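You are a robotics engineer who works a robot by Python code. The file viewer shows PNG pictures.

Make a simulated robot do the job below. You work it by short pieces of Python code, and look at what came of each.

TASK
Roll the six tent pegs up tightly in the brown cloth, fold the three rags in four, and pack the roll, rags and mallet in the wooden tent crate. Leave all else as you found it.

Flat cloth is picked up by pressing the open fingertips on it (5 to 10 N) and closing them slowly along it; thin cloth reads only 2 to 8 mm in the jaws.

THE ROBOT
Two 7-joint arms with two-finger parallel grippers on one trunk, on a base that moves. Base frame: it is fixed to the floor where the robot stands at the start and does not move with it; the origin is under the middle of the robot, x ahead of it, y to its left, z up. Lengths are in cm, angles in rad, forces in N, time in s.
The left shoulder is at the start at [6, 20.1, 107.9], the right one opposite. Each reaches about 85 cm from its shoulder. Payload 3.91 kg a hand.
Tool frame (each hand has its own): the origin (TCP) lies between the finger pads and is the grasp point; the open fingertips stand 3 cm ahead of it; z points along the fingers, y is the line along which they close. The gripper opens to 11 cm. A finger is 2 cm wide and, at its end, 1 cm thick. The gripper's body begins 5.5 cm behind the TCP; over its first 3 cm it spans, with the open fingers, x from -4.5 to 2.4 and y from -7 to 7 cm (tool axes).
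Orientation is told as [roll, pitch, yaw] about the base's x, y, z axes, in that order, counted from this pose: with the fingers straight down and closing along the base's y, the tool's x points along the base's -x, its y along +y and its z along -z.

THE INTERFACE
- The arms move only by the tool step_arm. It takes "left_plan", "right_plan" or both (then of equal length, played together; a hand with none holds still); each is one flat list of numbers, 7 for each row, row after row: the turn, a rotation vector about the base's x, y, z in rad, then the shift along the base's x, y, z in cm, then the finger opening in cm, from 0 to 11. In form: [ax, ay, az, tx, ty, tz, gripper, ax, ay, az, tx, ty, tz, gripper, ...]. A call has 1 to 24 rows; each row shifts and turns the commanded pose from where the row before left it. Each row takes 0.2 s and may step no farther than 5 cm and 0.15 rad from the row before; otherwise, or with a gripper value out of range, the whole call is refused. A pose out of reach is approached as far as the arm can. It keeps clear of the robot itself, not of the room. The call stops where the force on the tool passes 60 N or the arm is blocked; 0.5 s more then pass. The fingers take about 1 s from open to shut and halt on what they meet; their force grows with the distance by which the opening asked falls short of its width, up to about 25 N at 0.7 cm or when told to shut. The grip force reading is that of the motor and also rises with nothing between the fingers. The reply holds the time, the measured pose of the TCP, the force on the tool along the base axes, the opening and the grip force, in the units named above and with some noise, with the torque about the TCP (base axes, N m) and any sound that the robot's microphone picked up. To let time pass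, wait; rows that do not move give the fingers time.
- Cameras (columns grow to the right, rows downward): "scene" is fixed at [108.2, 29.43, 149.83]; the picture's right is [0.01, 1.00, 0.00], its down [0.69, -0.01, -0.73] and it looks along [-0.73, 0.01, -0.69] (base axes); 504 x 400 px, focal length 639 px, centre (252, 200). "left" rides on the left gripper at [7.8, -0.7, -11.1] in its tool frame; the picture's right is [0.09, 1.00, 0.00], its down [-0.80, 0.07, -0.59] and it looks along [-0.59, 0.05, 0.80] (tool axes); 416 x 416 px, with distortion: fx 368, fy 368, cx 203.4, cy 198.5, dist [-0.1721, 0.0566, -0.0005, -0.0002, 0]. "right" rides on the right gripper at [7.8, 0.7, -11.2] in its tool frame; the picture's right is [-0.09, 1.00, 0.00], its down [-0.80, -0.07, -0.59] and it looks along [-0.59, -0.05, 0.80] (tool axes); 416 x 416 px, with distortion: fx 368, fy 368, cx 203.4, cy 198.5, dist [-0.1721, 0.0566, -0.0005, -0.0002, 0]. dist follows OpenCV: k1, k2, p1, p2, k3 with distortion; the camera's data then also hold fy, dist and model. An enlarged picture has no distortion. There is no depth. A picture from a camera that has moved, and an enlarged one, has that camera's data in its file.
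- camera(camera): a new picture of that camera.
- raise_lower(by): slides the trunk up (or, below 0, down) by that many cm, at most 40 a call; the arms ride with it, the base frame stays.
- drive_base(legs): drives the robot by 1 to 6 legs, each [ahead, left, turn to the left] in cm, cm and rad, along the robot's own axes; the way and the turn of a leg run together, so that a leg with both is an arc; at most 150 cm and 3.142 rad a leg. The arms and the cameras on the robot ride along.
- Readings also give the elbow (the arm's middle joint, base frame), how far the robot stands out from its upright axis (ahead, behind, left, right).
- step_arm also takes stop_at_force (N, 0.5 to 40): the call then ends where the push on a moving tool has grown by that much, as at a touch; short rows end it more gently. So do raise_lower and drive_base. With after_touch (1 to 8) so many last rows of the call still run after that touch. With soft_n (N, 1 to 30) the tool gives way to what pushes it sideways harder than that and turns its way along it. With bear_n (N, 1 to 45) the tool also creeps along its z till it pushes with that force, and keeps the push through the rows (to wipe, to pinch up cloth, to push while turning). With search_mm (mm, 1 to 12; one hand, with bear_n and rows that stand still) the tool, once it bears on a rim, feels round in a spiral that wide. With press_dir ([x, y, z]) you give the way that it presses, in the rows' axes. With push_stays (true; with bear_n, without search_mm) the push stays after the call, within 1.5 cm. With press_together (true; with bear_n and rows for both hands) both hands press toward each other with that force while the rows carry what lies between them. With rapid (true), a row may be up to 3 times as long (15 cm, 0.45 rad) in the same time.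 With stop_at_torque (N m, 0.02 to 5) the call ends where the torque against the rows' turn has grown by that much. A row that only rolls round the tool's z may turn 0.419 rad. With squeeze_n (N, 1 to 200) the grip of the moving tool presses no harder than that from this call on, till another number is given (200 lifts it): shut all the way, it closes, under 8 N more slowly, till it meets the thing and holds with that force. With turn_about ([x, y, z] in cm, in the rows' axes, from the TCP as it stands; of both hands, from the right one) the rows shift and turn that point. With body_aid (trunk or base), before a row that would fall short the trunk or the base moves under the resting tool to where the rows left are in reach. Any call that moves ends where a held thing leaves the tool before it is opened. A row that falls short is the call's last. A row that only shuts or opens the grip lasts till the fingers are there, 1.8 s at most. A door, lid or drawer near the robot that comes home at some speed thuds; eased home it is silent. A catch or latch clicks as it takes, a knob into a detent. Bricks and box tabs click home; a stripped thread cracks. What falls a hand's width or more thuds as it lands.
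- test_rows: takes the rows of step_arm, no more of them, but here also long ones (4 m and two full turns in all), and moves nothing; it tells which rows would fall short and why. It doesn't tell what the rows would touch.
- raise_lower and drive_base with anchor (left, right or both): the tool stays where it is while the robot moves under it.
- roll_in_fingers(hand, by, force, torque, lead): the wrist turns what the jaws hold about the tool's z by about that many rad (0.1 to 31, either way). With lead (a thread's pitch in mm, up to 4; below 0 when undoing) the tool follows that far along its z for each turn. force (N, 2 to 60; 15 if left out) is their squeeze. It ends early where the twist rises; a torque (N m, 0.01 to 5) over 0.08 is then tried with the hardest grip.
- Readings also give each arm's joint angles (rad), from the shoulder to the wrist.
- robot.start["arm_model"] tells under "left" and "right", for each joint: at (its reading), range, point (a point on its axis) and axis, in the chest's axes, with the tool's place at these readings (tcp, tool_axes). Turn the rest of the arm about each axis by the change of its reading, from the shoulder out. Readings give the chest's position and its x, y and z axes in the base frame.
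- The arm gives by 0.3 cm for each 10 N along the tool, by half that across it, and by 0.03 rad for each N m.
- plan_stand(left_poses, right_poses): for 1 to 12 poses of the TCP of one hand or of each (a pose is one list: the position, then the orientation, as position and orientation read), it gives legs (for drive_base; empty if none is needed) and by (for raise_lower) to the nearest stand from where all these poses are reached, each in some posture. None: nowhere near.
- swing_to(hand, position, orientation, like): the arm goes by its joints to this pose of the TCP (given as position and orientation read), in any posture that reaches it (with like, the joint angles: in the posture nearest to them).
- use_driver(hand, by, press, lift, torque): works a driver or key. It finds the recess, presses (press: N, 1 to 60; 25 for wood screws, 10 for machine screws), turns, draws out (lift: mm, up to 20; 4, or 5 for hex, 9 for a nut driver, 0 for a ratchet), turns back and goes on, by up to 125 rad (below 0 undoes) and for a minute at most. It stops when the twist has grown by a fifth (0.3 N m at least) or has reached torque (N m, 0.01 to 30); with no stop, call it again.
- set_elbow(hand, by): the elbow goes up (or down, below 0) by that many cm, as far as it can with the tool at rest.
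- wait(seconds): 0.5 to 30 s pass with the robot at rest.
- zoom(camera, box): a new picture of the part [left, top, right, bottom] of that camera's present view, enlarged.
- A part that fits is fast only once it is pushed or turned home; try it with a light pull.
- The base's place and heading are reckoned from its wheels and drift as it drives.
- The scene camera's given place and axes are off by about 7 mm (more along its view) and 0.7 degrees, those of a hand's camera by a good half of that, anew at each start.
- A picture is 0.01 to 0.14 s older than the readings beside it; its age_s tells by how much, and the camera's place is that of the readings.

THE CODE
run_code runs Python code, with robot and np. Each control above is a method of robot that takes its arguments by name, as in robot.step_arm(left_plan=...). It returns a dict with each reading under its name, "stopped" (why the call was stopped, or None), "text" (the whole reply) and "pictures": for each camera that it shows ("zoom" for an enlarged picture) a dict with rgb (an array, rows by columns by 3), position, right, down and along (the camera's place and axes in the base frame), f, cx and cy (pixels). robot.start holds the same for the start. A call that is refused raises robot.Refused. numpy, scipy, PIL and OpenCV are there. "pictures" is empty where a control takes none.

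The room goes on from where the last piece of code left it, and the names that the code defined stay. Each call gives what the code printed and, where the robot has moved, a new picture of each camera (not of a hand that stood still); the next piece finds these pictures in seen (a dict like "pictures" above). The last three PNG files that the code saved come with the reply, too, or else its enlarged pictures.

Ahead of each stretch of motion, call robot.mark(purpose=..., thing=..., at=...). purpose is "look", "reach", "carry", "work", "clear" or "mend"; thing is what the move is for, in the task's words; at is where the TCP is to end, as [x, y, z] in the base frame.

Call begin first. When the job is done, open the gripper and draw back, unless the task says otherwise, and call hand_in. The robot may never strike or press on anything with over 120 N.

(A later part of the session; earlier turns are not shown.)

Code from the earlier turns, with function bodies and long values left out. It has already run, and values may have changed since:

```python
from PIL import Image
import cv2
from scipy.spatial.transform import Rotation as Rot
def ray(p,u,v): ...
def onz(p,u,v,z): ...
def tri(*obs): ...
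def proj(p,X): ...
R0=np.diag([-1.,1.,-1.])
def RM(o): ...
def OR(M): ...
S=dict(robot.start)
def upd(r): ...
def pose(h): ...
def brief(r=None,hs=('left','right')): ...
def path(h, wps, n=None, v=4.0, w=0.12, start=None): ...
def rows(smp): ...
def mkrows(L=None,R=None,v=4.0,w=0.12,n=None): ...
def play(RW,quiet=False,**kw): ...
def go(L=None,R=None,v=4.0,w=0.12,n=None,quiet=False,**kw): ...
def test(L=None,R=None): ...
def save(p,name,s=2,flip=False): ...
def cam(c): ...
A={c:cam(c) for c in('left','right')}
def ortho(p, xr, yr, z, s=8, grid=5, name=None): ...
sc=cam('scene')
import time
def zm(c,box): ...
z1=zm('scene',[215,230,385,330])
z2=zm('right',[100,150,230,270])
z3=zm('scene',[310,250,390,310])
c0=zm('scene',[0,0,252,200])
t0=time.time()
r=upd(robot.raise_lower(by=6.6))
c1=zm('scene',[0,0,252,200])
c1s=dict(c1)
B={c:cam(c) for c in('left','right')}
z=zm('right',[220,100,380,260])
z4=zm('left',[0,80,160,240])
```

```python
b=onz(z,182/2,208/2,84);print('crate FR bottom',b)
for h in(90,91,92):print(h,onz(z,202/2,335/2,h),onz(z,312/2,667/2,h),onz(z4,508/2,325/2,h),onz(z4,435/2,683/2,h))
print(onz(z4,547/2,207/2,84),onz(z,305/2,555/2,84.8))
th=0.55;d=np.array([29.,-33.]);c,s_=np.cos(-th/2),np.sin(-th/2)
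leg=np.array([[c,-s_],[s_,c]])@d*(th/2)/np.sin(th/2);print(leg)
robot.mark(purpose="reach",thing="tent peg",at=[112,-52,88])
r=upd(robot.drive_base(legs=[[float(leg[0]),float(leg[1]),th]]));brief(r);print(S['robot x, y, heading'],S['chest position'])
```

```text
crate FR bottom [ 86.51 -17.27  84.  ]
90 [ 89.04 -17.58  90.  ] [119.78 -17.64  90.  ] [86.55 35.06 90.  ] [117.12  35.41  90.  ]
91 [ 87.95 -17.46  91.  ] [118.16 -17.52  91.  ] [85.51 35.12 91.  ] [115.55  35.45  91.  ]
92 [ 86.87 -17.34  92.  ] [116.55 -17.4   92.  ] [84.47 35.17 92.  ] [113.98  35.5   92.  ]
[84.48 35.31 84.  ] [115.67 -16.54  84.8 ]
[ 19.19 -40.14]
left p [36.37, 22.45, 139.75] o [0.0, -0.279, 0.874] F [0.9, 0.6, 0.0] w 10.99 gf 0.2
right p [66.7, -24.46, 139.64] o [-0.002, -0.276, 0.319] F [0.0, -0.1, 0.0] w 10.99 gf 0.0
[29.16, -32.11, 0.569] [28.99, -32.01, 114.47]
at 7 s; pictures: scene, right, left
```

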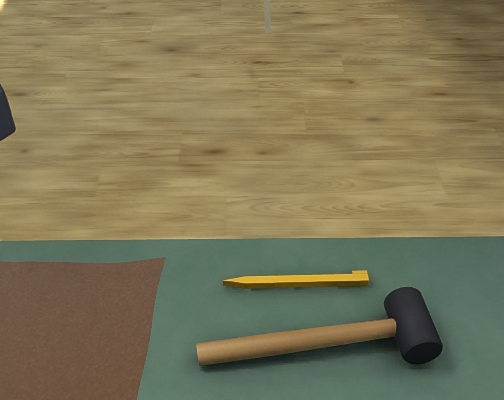

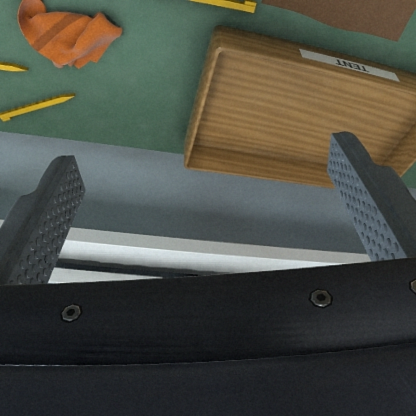

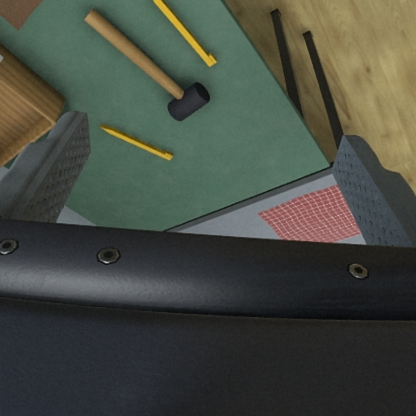

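```python
from scipy.optimize import minimize
TZ=84.0
PL=19.3
def pegparts(x,y,a,z0):
    # centre x,y ; a = direction tip->head ; hook to the left of that direction
    e=np.array([np.cos(a),np.sin(a)]);n=np.array([-e[1],e[0]]);c=np.array([x,y]);h=PL/2
    A=[(-h,0.02),(-h,-0.02),(-h+2.9,.55),(-h+2.9,-.55),(h,.55),(h,-.55)];Bq=[(h-2,.5),(h-2,1.1),(h,1.1),(h,.5)]
    return [np.array([[*(c+u*e+v*n),z0+zz] for u,v in Q for zz in(0,1.1)]) for Q in(A,Bq)]
def ymask(p):
    hsv=cv2.cvtColor(cv2.GaussianBlur(p['rgb'],(3,3),0),cv2.COLOR_RGB2HSV)
    return (hsv[...,0]>=17)&(hsv[...,0]<=36)&(hsv[...,1]>165)&(hsv[...,2]>45)
def sil(p,q,z0):
    m=np.zeros(p['rgb'].shape[:2],np.uint8)
    for P in pegparts(*q,z0):
        uv,_=proj(p,P);cv2.fillConvexPoly(m,cv2.convexHull(np.round((uv-0.5)*16).astype(np.int32)),255,cv2.LINE_AA,4)
    return m/255.
def fitpeg(p,q0,z0=None,show=None):
    z0=TZ if z0 is None else z0
    M=ymask(p).astype(float);hsv=cv2.cvtColor(cv2.GaussianBlur(p['rgb'],(5,5),0),cv2.COLOR_RGB2HSV)
    bg=((hsv[...,0]>36)&(hsv[...,0]<95)&(hsv[...,1]>35))|((hsv[...,0]<17)&(hsv[...,1]>50))
    valid=(cv2.dilate((bg|(M>0)).astype(np.uint8),np.ones((3,3)))>0).astype(float)
    q=np.array(q0,float)
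    for sg in(10,4,1.2):
        Mb=cv2.GaussianBlur(M,(0,0),sg)
        f=lambda q:np.sum((cv2.GaussianBlur(sil(p,q,z0)*valid,(0,0),sg)-Mb)**2)
        q=minimize(f,q,method='Nelder-Mead',options=dict(initial_simplex=q+np.vstack([np.zeros(3),np.diag([.1,.1,.008])*sg]),xatol=2e-3,fatol=1e-2,maxfev=250)).x
    if show:
        im=cv2.resize(p['rgb'],None,fx=2,fy=2,interpolation=cv2.INTER_CUBIC)
        for P in pegparts(*q,z0):
            uv,_=proj(p,P);cv2.polylines(im,[cv2.convexHull(np.round((uv*2-0.5)*16).astype(np.int32))],True,(255,0,0),1,cv2.LINE_AA,4)
        Image.fromarray(im).save(show+'.png')
    return q
def ori(yaw,lean=0,tilt=0): return OR(Rot.from_euler('z',yaw).as_matrix()@Rot.from_euler('x',tilt).as_matrix()@Rot.from_euler('y',lean).as_matrix()@R0)
def tcp(tip,o): return np.array(tip,float)-3*RM(o)[:,2]
def tip(h):
    p,o=pose(h);return p+3*RM(o)[:,2]
Cc={c:cam(c) for c in('left','right')}
print('P6',fitpeg(B['right'],[112.3,-52,-1.08]),fitpeg(A['right'],[112.3,-52,-1.08]),fitpeg(Cc['right'],[112.3,-52,-1.08],show='a'))
print('P5',fitpeg(B['right'],[103,-63,-1.57]),'P4',fitpeg(B['right'],[83,-60.5,-1.45]),'P3',fitpeg(B['right'],[82.7,-21,1.6]),fitpeg(Cc['right'],[82.7,-21,1.6]))
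print('P1',fitpeg(sc,[54,36,1.57]),fitpeg(Cc['left'],[54,36,1.57],show='b'),'P2',fitpeg(B['left'],[81,54,1.9]),fitpeg(Cc['left'],[81,54,1.9]))
print('sill',[onz(Cc['right'],200,238,zz) for zz in(100,110,120)],onz(Cc['right'],50,138,84))
o6=ori(2.06,0.25,-0.15)
test(R=[(tcp([111,-52,100],o6),o6,3),(tcp([111.5,-51,84.4],o6),o6,3)])
op=ori(1.571,0.25,0)
test(R=[(tcp([59,3,85],op),op,3)])
```

```text
P6 [118.59 -58.05  -0.48] [121.23 -61.6   -0.53] [112.4  -52.04  -1.09]
P5 [106.41 -55.48  -2.27] P4 [ 83.61 -65.11  -1.39] P3 [ 81.88 -20.97   1.61] [ 81.38 -20.46   1.6 ]
P1 [54.56 35.99  1.59] [53.05 36.23  1.59] P2 [80.48 53.58  1.92] [79.55 54.13  1.91]
sill [array([132.6 ,  -8.73, 100.  ]), array([116.8 , -12.54, 110.  ]), array([101.  , -16.34, 120.  ])] [121.24 -47.84  84.  ]
every row is in reach
every row is in reach
at 7 s; pictures: scene, a.png, b.png
```

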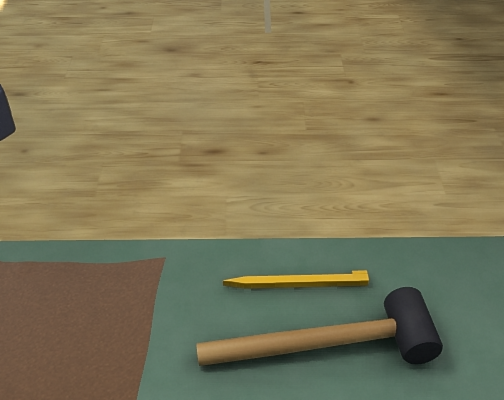

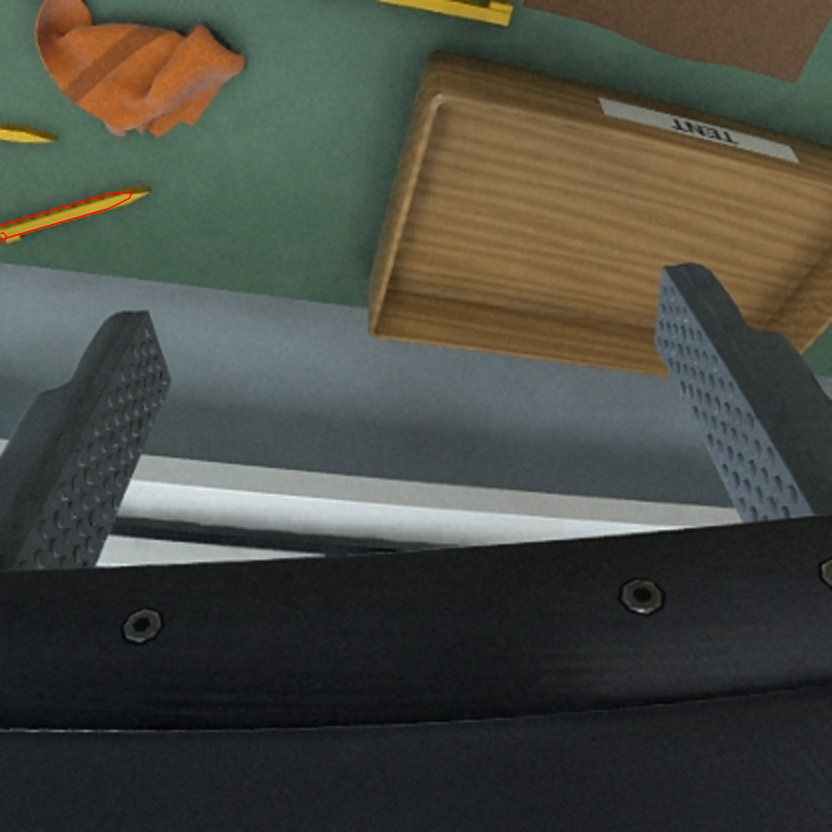

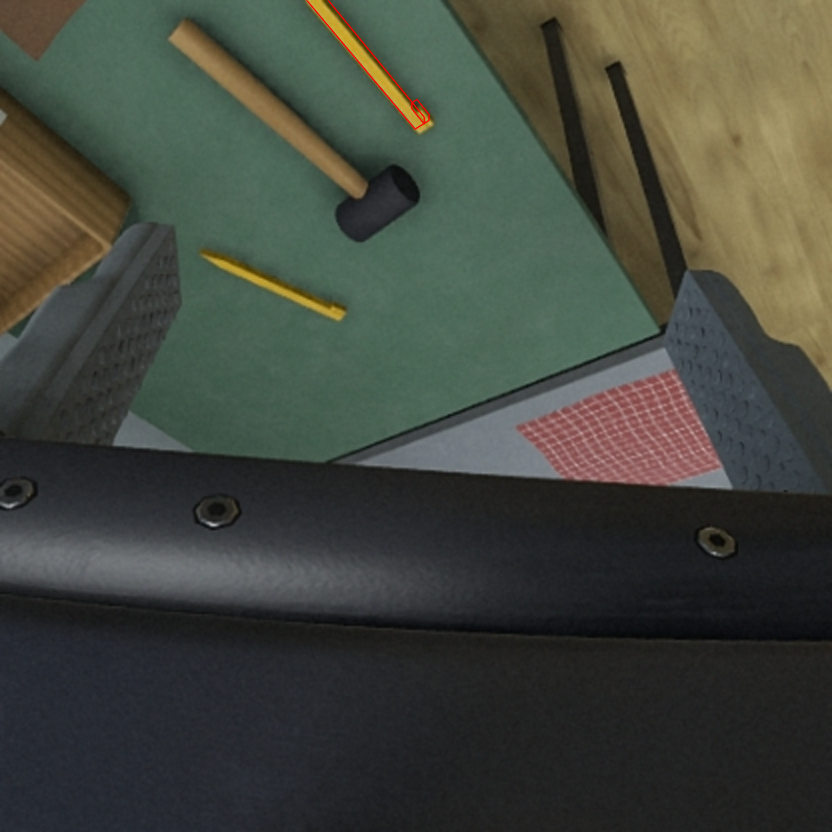

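```python
robot.mark(purpose="reach",thing="tent peg",at=[111,-50,87.3])
r=go(R=[(tcp([109.5,-50,96],o6),o6,4)],v=4.5,w=0.14)
print(S['chest position'],S['right_joint angles'])
p=cam('right');q=fitpeg(p,[112.4,-51.5,-1.08],show='a');print(q)
```

```text
right p [108.73, -49.69, 98.78] o [-0.15, 0.239, 2.028] F [0.1, 0.0, -0.4] w 4.0 gf 0.0
  > right joints allow a turn about the tool's z of: [5.236, -1.222]
[29.12, -32.05, 114.47] [0.552, 0.894, 0.026, 0.873, -0.55, 0.995, -1.82]
[109.46 -48.62  -1.09]
at 11 s; pictures: scene, right, a.png
```

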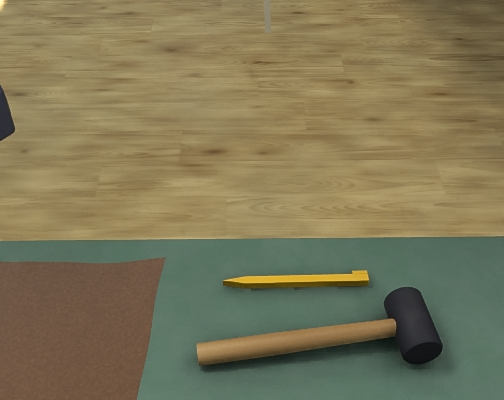

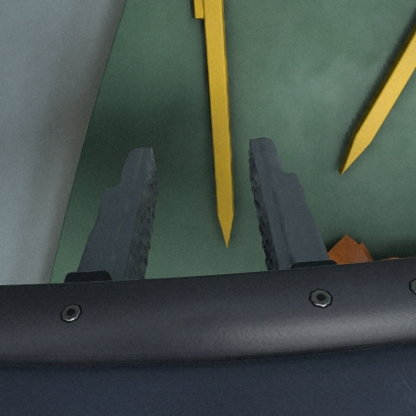

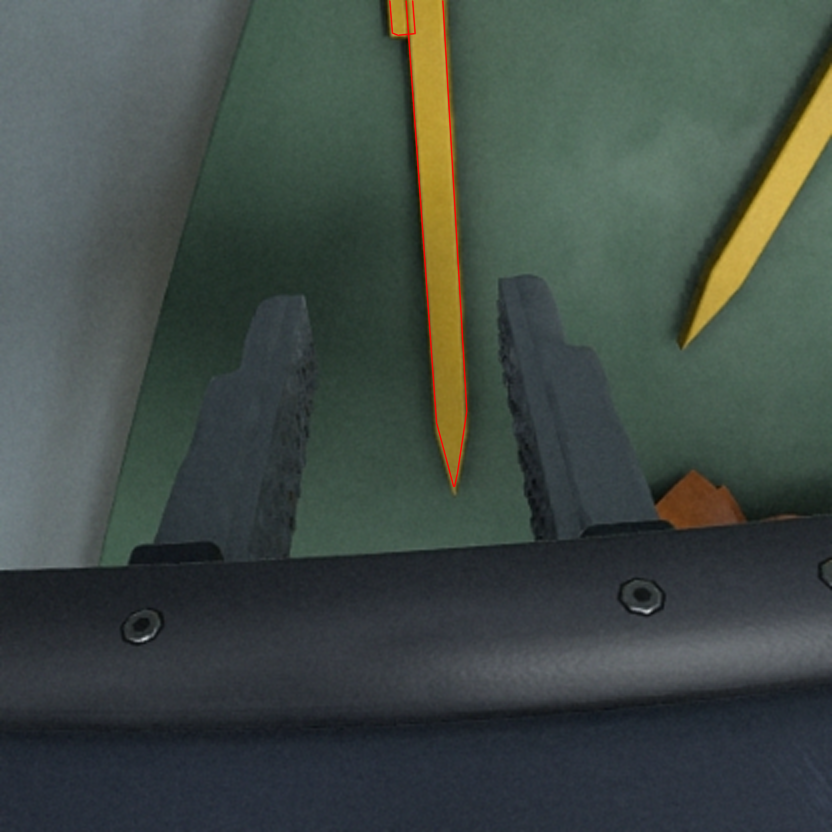

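```python
print(tri((Cc['right'],75.5,95.7),(p,227.2,247)))
print(tri((Cc['right'],27.5,69.3),(p,341.5,174.5)))
for z0 in(84,84.5,85):print(z0,fitpeg(p,q,z0),fitpeg(p,[101,-60,-1.57],z0))
# finger tip check in the picture
P_,o_=pose('right');M=RM(o_)
for sy in(-1,1):print(proj(p,P_+M@np.array([1,sy*2,3]))[0])
```

```text
(array([105.13, -40.78,  86.94]), [0.07, 0.07])
(array([100.48, -49.89,  86.95]), [0.14, 0.14])
84 [109.45 -48.6   -1.09] [ 99.91 -59.57  -1.57]
84.5 [109.41 -48.69  -1.09] [100.09 -59.75  -1.57]
85 [109.38 -48.78  -1.09] [100.25 -60.1   -1.57]
[[154.43 132.7 ]]
[[248.43 124.99]]
at 11 s; pictures: none, as the robot has not moved
```

```python
o6=ori(-1.09+np.pi,0.25,-0.12)
g=np.array([109.65,-49.25])
r=go(R=[(tcp([*g,87.8],o6),o6,3)],v=3)
pa=cam('right')
r=go(R=[(tcp([*g,83.3],o6),o6,3)],v=0.3,stop_at_force=2.5)
print(tip('right'))
pb=cam('right');save(pa,'a')
M=RM(pose('right')[1]);print([ (tip('right')+M@np.array([sx,sy,0]))[2] for sx in(-1,1) for sy in(-2.5,-1.5,1.5)])
```

```text
right p [109.01, -48.6, 90.72] o [-0.124, 0.253, 2.016] F [-0.1, -0.1, -0.4] w 3.02 gf 0.0
  > right joints allow a turn about the tool's z of: [5.236, -1.396]
right p [108.95, -48.63, 88.39] o [-0.122, 0.253, 2.016] F [-0.1, -1.0, 0.6] w 3.02 gf 0.4
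STOPPED: stopped in row 10 (right hand): the force on the tool changed by as much as was asked; the commanded pose now lies on the row's line, as far along as the tool got
  > right joints allow a turn about the tool's z of: [5.236, -1.396]
  > stopped in row 10 (right hand): the force on the tool changed by as much as was asked; the commanded pose now lies on the row's line, as far along as the tool got
[109.6  -49.15  85.51]
[np.float64(85.55133995451337), np.float64(85.43351650973588), np.float64(85.08004617540344), np.float64(86.0519591121985), np.float64(85.93413566742102), np.float64(85.58066533308858)]
at 15 s; pictures: scene, right, a.png
```

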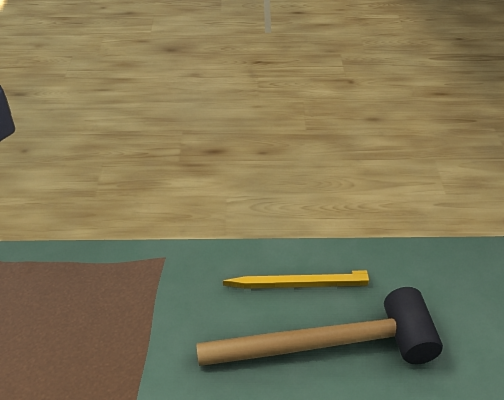

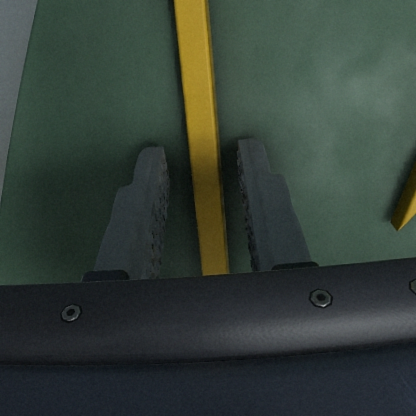

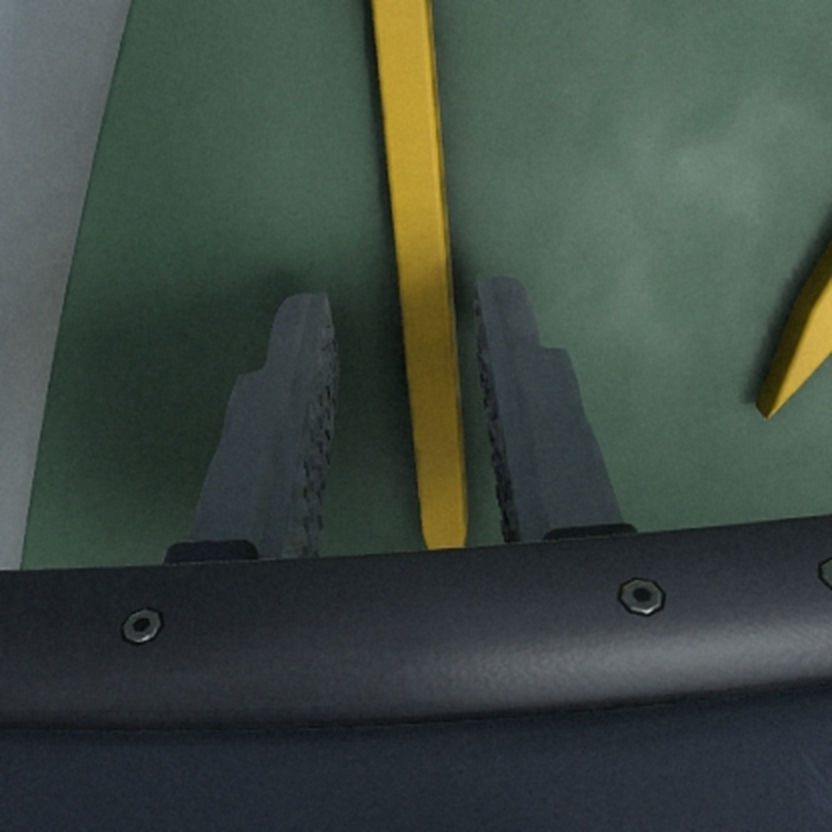

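```python
TZ=85.05
P_,o_=pose('right')
r=go(R=[(P_+[0,0,0.08],None,0)],n=1)
print(tip('right'))
pg=cam('right')
if 0.7<S['right_gripper_width']<1.6:
    robot.mark(purpose="carry",thing="tent peg",at=[58,4,88.3])
    op=ori(np.pi/2,0.25,0)
    r=go(R=[(P_+[-2,0.5,7],None,0),([88,-30,101],ori(1.8,0.25,0),0),(tcp([58,3.5,95],op),op,0)],v=4.5)
    print(tip('right'),S['chest position'])
    p=cam('right');ortho(p,(40,85),(-20,30),TZ+0.1,16,name='a')
```

```text
right p [108.94, -48.59, 88.52] o [-0.122, 0.253, 2.018] F [-0.5, -0.3, 0.7] w 1.1 gf 24.2
  > right joints allow a turn about the tool's z of: [5.236, -1.396]
[109.59 -49.1   85.64]
right p [57.87, 4.31, 97.9] o [-0.007, 0.246, 1.576] F [0.4, -0.3, -0.6] w 1.1 gf 24.6
  > right joints allow a turn about the tool's z of: [3.665, -3.142]
[57.89  3.58 94.99] [28.99, -31.89, 114.47]
at 20 s; pictures: scene, right, a.png
```

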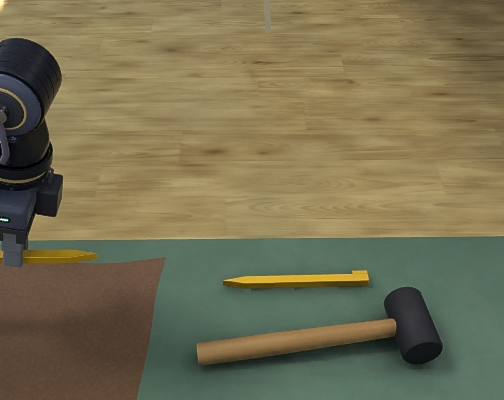

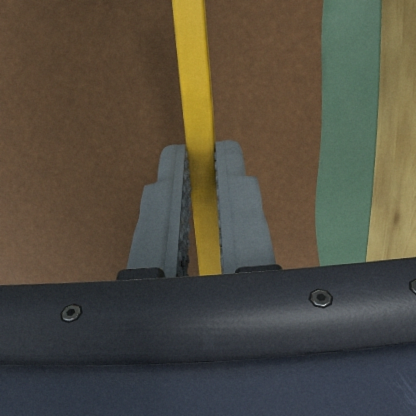

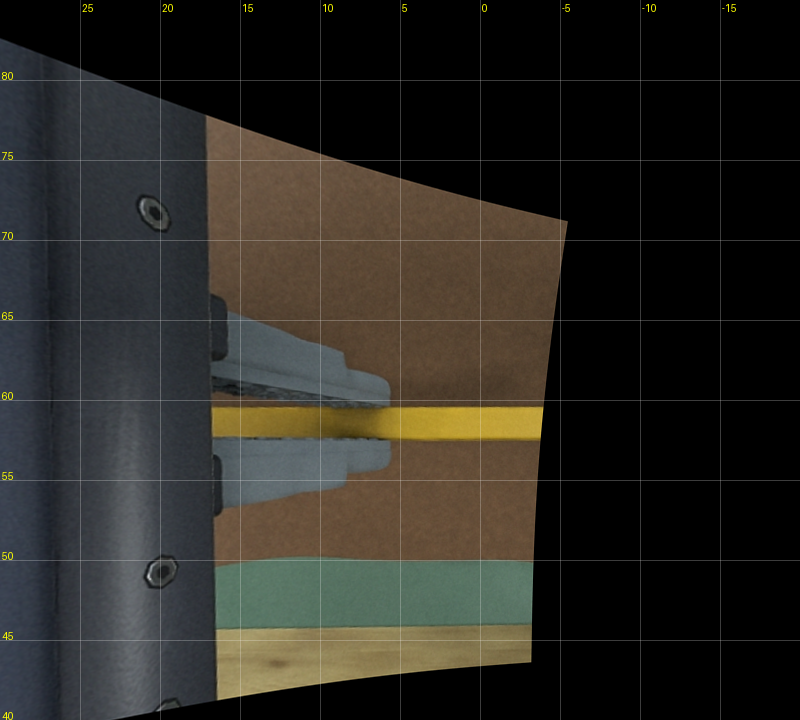

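```python
sc=cam('scene')
print('scene tip',onz(sc,98,256,94.0),onz(sc,98,256,95.0),'corner',onz(sc,165,258,84),onz(sc,165,258,85.1))
ortho(Cc['right'],(70,125),(-70,40),TZ,9,name='a')
ortho(B['right'],(40,125),(-90,30),TZ,8,name='b')
ortho(Cc['left'],(40,100),(0,90),TZ,10,name='c')
```

```text
scene tip [58.22 12.22 94.  ] [59.12 12.53 95.  ] corner [49.78 18.38 84.  ] [50.75 18.57 85.1 ]
at 20 s; pictures: a.png, b.png, c.png
```

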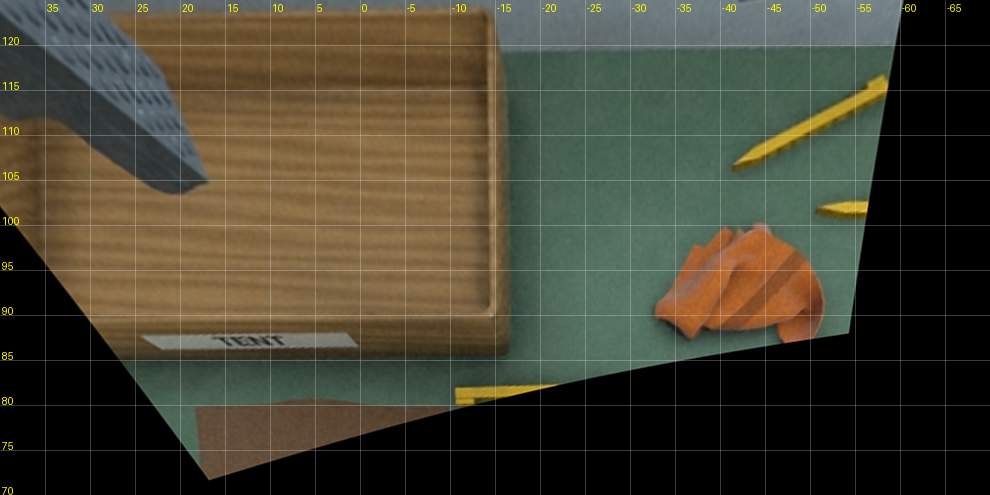

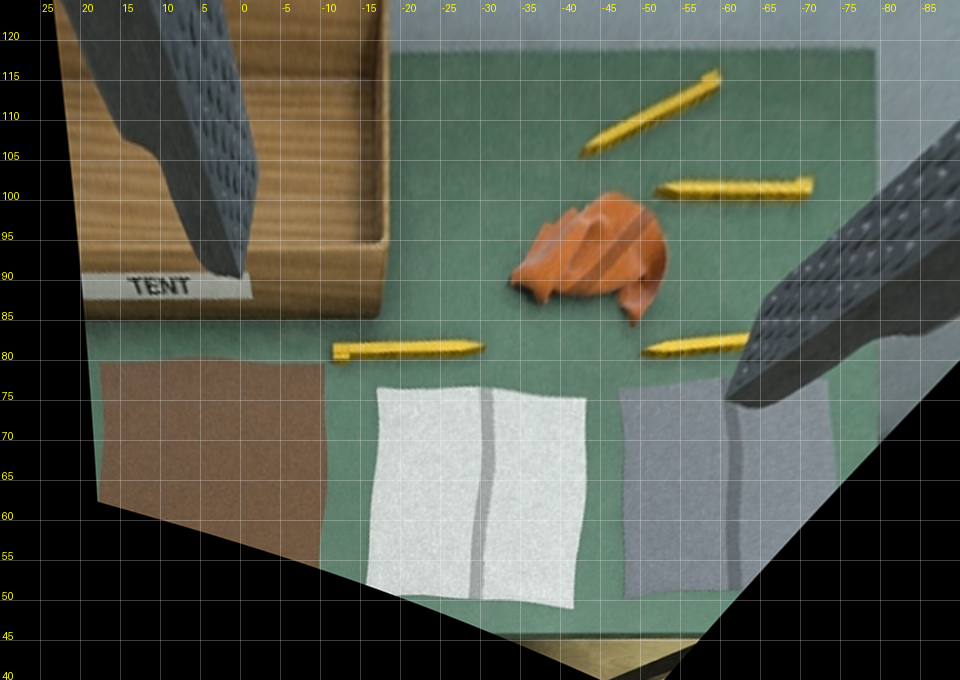

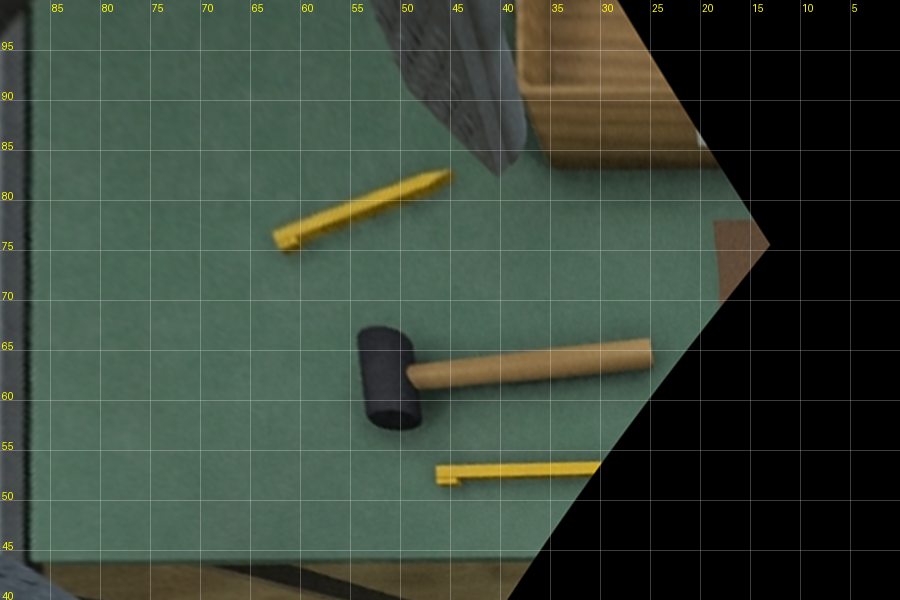

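```python
XN,XM,XF=59.15,60.47,61.8
robot.mark(purpose="carry",thing="tent peg",at=[XN,4.4,88.8])
r=go(R=[(tcp([XN,3.64,86.7],op),op,0)],v=2.5)
r=go(R=[(tcp([XN,3.64,85.6],op),op,0)],v=0.15,stop_at_force=1.5)
print(tip('right'))
save(cam('right'),'a');save(zm('scene',[0,240,170,375]),'b')
```

```text
right p [59.29, 4.28, 89.59] o [0.003, 0.251, 1.569] F [0.0, -0.2, -0.5] w 1.1 gf 25.3
  > right joints allow a turn about the tool's z of: [3.491, -3.142]
right p [59.12, 4.41, 88.6] o [0.003, 0.253, 1.569] F [0.1, 0.1, -0.2] w 1.1 gf 24.7
STOPPED: stopped in row 8 (right hand): the force on the tool changed by as much as was asked; the commanded pose now lies on the row's line, as far along as the tool got
  > right joints allow a turn about the tool's z of: [3.491, -3.142]
  > stopped in row 8 (right hand): the force on the tool changed by as much as was asked; the commanded pose now lies on the row's line, as far along as the tool got
[59.11  3.66 85.7 ]
at 24 s; pictures: scene, right, a.png, b.png
```

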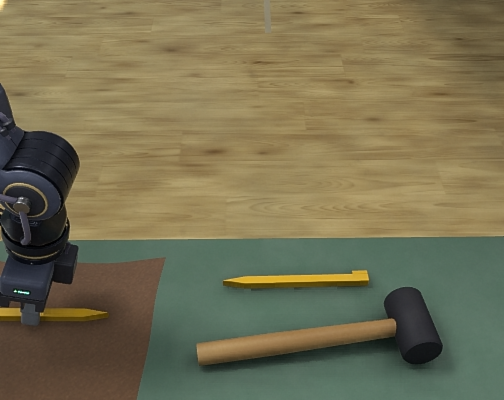

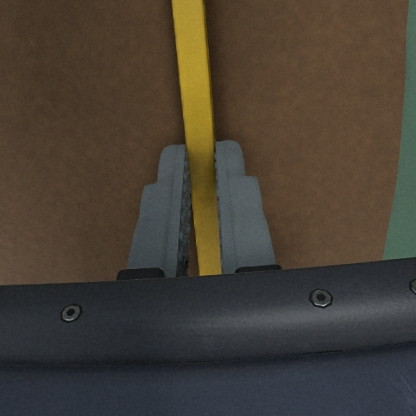

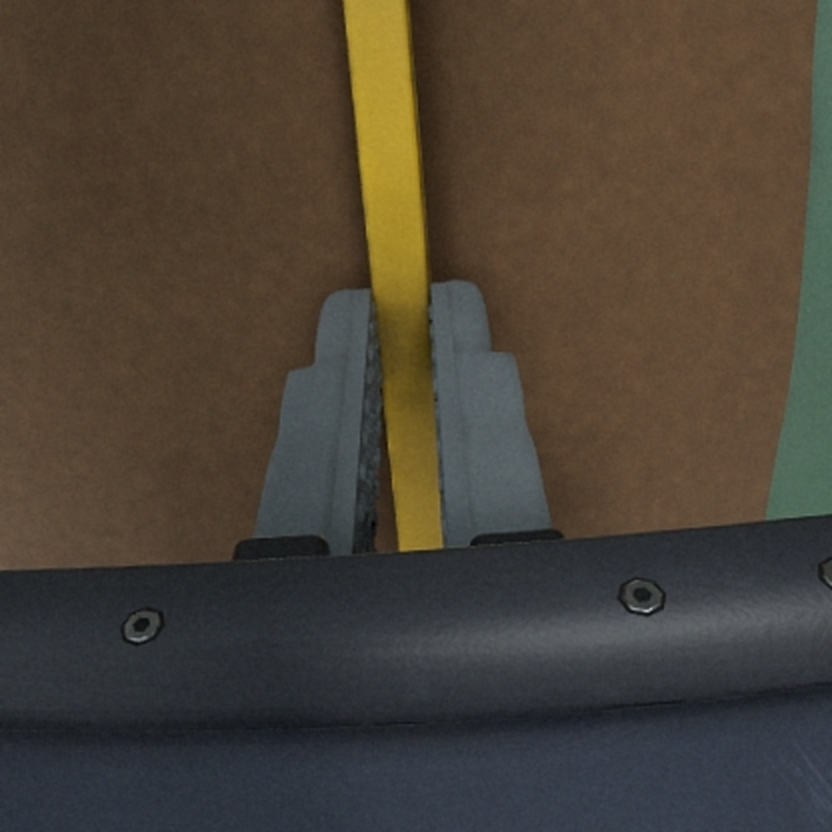

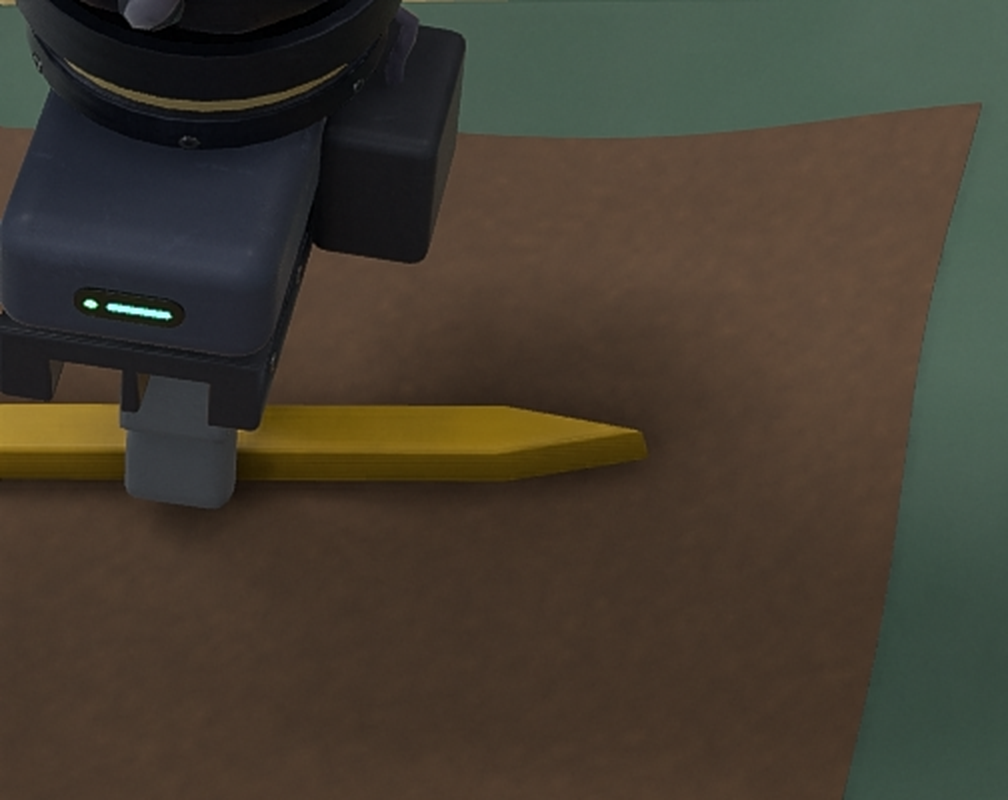

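```python
oy=[0,0,np.pi/2]
def release(h,w,n=1):
    return go(**{h[0].upper():[(None,None,w)]},n=n,quiet=True)
robot.mark(purpose="clear",thing="tent peg",at=[XN,4.4,93])
release('right',2.2)
robot.mark(purpose="reach",thing="tent peg",at=[100.2,-60.3,88.3])
P_,o_=pose('right')
r=go(R=[(P_+[0,0,3],None,2.2),(P_+[5,-7,9],None,2.6),([92,-48,100],oy,3.2),([100,-60.3,97],oy,3.2)],v=4.6)
p=cam('right');q=fitpeg(p,[100.2,-60.1,-1.57],show='a');print(q)
```

```text
right p [100.09, -60.29, 96.93] o [0.004, -0.005, 1.573] F [-0.4, -0.1, 0.2] w 3.22 gf 0.1
  > right joints allow a turn about the tool's z of: [5.236, -1.396]
[100.56 -59.72  -1.57]
at 30 s; pictures: scene, right, a.png
```

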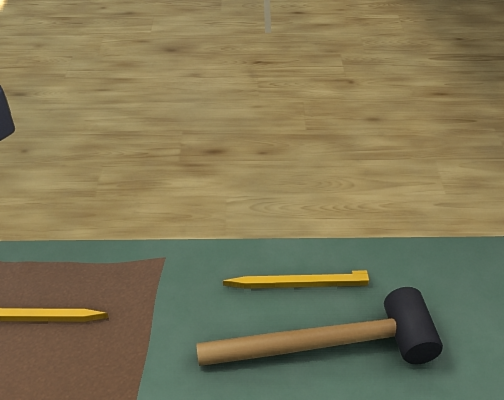

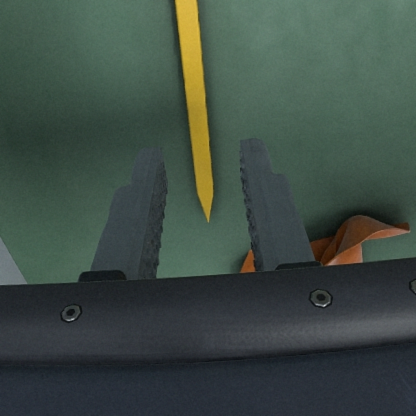

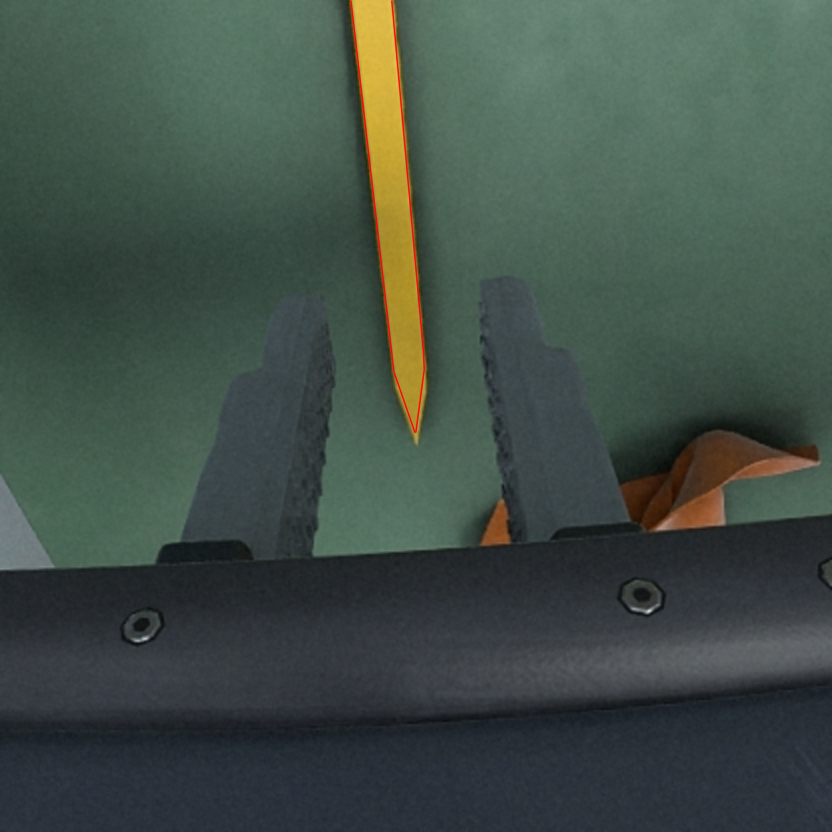

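```python
def grab(h,xy,yaw,zt=85.28,w=2.6):
    o=[0,0,yaw];k=h[0].upper()
    go(**{k:[([*xy,zt+3+2.5],o,w),([*xy,zt+3],o,w)]},v=2.6,quiet=True)
    r=go(**{k:[(None,None,0)]},n=1)
    return 0.8<S[h+'_gripper_width']<1.5
ok=grab('right',(100.56,-59.8),np.pi/2)
if ok:
    print(tip('right'));zg=tip('right')[2]-TZ
    robot.mark(purpose="carry",thing="tent peg",at=[XF,3.6,88.4])
    P_,o_=pose('right')
    r=go(R=[(P_+[-0.5,0,5],None,0),(P_+[-6,10,10],None,0),([65,-3,96],oy,0),([XF,3.6,92],oy,0)],v=4.6)
    p=cam('right')
    r=go(R=[([XF,3.6,TZ+0.12+zg+3],oy,0)],v=1.3)
    save(zm('scene',[0,240,170,375]),'b')
```

```text
right p [100.56, -59.82, 88.25] o [-0.002, 0.003, 1.574] F [-0.1, 0.0, 0.3] w 1.1 gf 24.7
  > right joints allow a turn about the tool's z of: [5.236, -1.396]
[100.57 -59.83  85.25]
right p [61.75, 3.63, 92.08] o [-0.002, 0.0, 1.573] F [0.1, 0.3, -0.8] w 1.1 gf 24.6
  > right joints allow a turn about the tool's z of: [3.84, -3.316]
right p [61.82, 3.56, 88.33] o [-0.002, 0.002, 1.573] F [-0.2, -0.2, -0.2] w 1.1 gf 25.4
  > right joints allow a turn about the tool's z of: [3.84, -3.316]
at 37 s; pictures: scene, right, b.png
```

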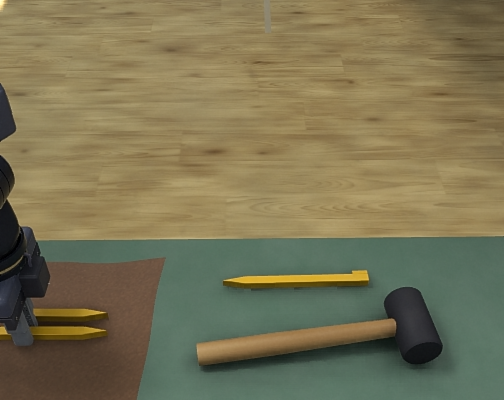

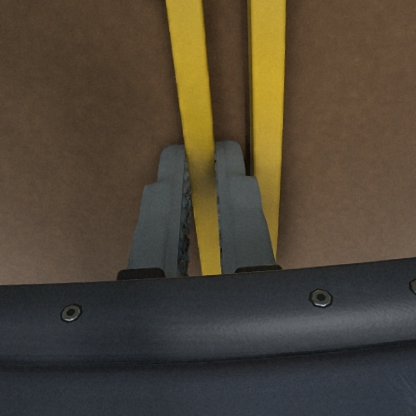

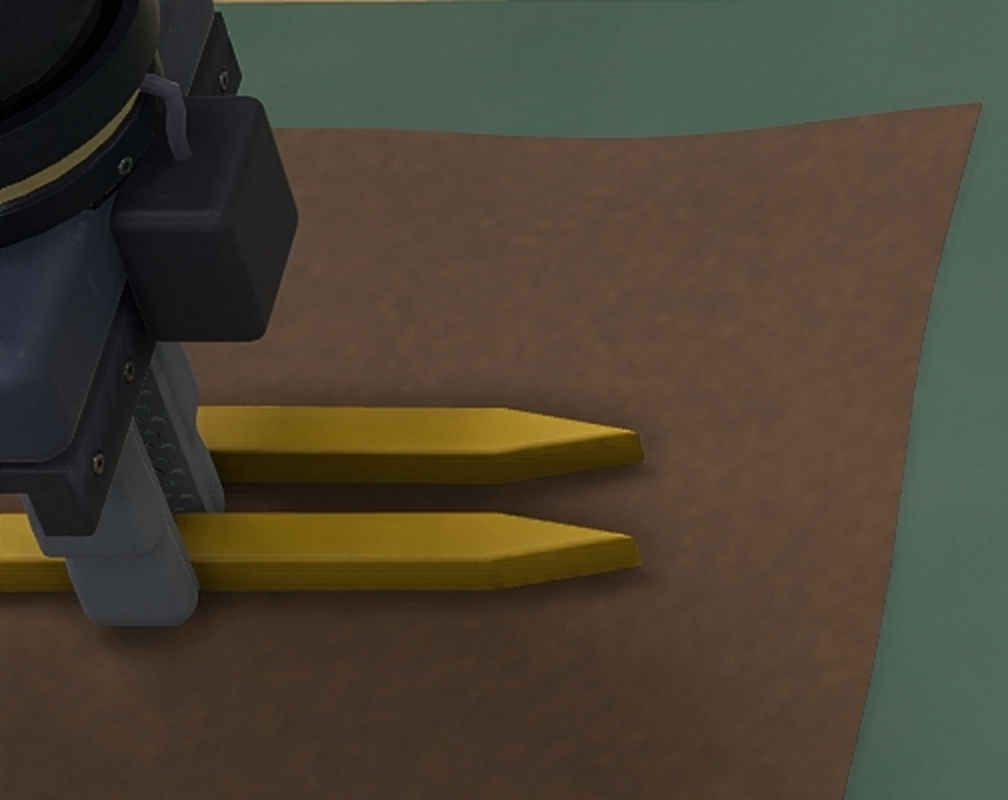

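```python
robot.mark(purpose="clear",thing="tent peg",at=[XF,3.6,92])
release('right',1.6)
robot.mark(purpose="reach",thing="tent peg",at=[81.3,-22,88.5])
P_,o_=pose('right')
r=go(R=[(P_+[0,0,3],None,1.6),(P_+[4,-6,8],None,2.2),([80.8,-22,98.5],oy,3.2)],v=4.3)
p=cam('right');q=fitpeg(p,[81,-20,1.6],show='a');print(q)
ortho(p,(70,100),(-35,0),TZ+1.1,20,name='b')
```

```text
right p [80.8, -22.06, 98.44] o [-0.005, -0.003, 1.567] F [-0.2, -0.3, 0.3] w 3.28 gf 0.2
  > right joints allow a turn about the tool's z of: [4.712, -2.793]
[ 80.84 -19.62   1.6 ]
at 41 s; pictures: scene, right, a.png, b.png
```

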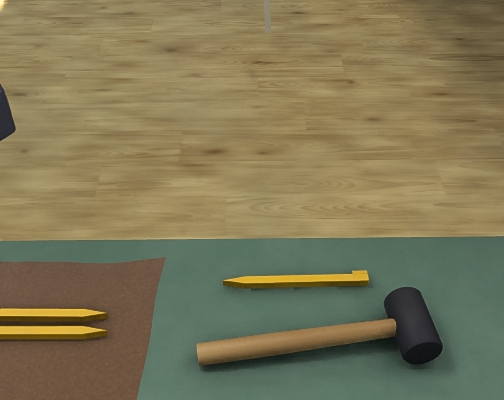

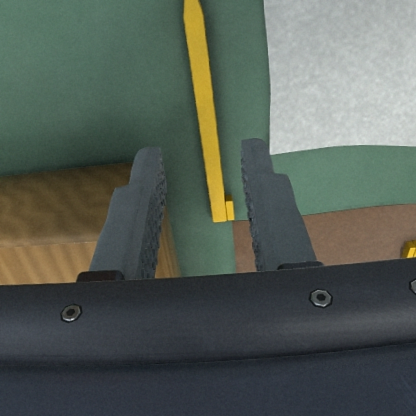

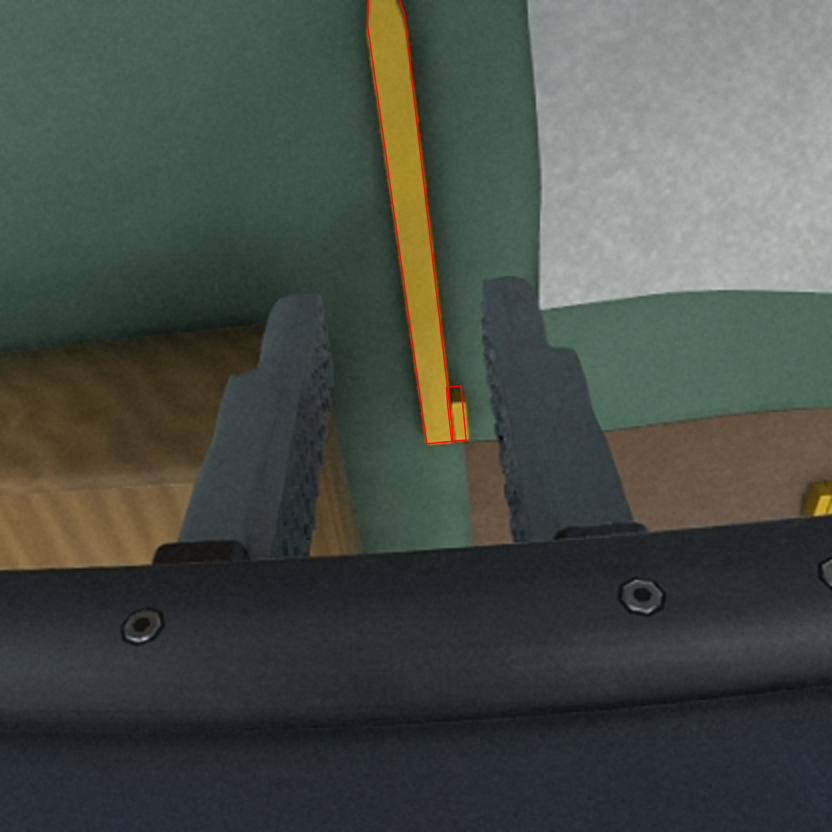

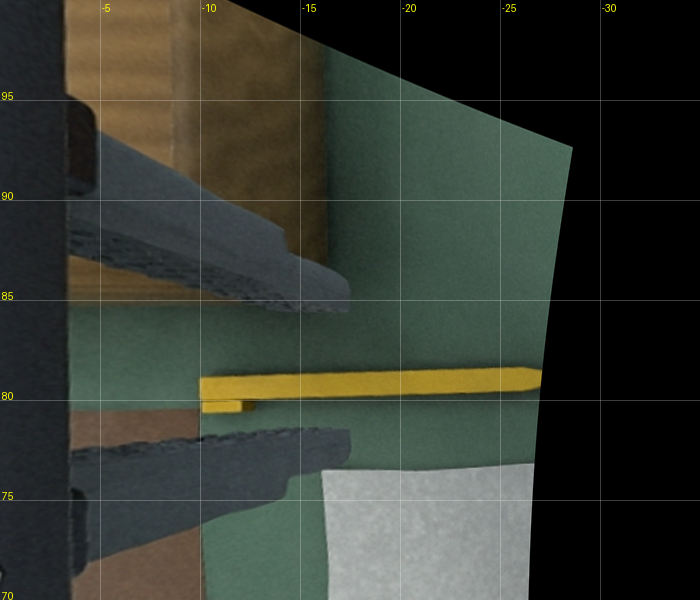

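```python
ok=grab('right',(80.89,-21.3),1.6,zt=85.55)
if ok:
    print(tip('right'))
    robot.mark(purpose="carry",thing="tent peg",at=[XM,4.3,89.4])
    P_,o_=pose('right')
    r=go(R=[(P_+[-1,0,3],None,0),(P_+[-8,4,6],None,0),([63,1,94],oy,0),([XM,4.3,91.5],oy,0)],v=4.2)
    p=cam('right');save(p,'a')
    r=go(R=[([XM,4.3,89.42],oy,0)],v=0.8)
    save(zm('scene',[0,240,170,375]),'b')
```

```text
right p [80.81, -21.29, 88.57] o [0.003, -0.004, 1.597] F [-0.2, 0.1, 0.2] w 1.1 gf 25.2
  > right joints allow a turn about the tool's z of: [4.712, -2.793]
[ 80.8  -21.28  85.57]
right p [60.43, 4.36, 91.47] o [-0.002, 0.005, 1.569] F [0.0, -0.1, -0.2] w 1.1 gf 24.9
  > right joints allow a turn about the tool's z of: [3.84, -3.316]
right p [60.53, 4.31, 89.41] o [0.0, -0.002, 1.572] F [-0.4, -0.1, 0.0] w 1.1 gf 25.4
  > right joints allow a turn about the tool's z of: [3.84, -3.316]
at 47 s; pictures: scene, right, a.png, b.png
```

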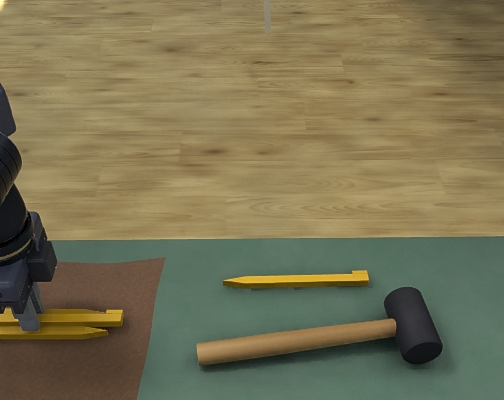

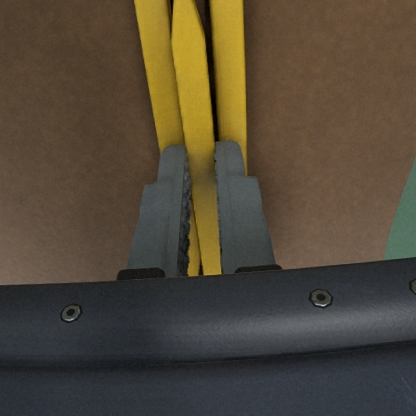

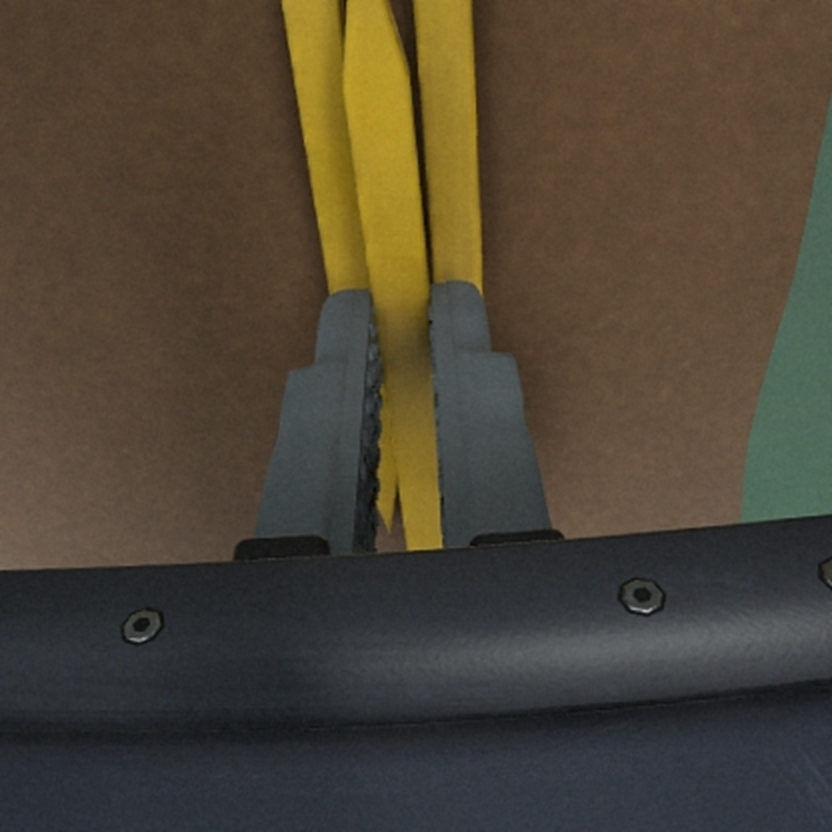

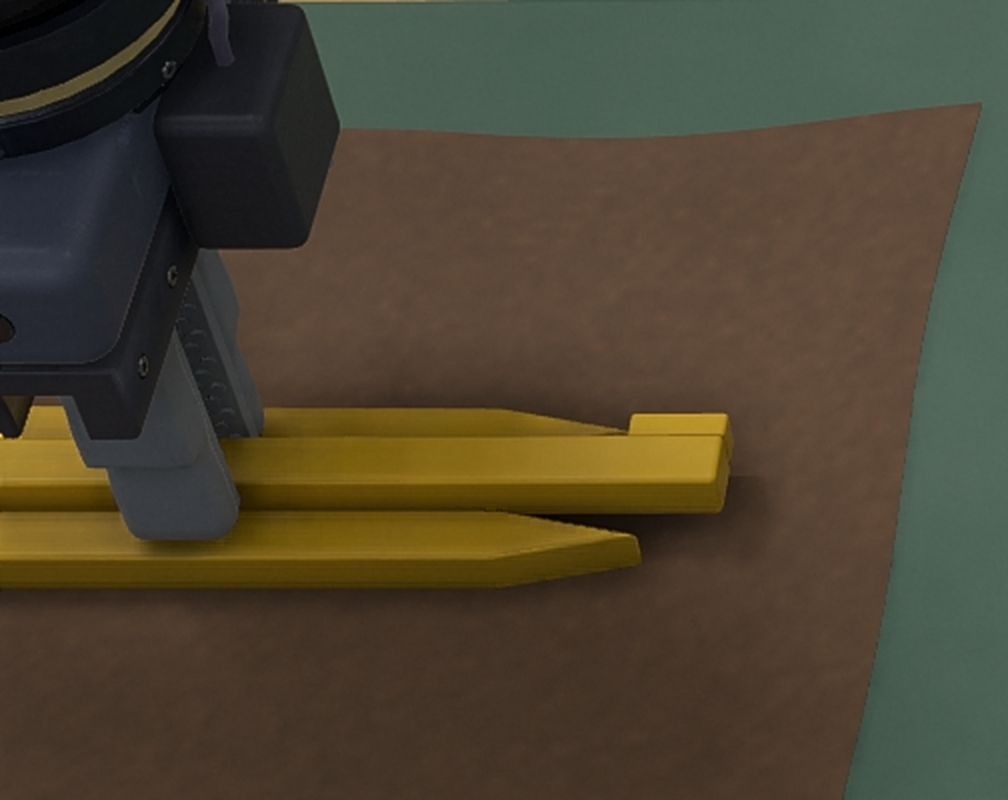

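```python
robot.mark(purpose="clear",thing="tent peg",at=[XM,4.3,93])
release('right',1.9)
robot.mark(purpose="reach",thing="tent peg",at=[81.5,-59,88.5])
P_,o_=pose('right')
r=go(R=[(P_+[0,0,2.5],None,1.9),(P_+[4,-8,7],None,2.2),([81.2,-59,97],[0,0,1.68],3.2)],v=4.6)
p=cam('right');q=fitpeg(p,[81.5,-58.5,-1.45],show='a');print(q)
save(zm('scene',[0,240,170,375]),'b')
```

```text
right p [81.22, -58.98, 97.0] o [0.003, -0.003, 1.679] F [-0.4, 0.0, -0.1] w 3.1 gf 0.1
  > right joints allow a turn about the tool's z of: [5.934, -1.396]
[ 81.71 -58.06  -1.46]
at 53 s; pictures: scene, right, a.png, b.png
```

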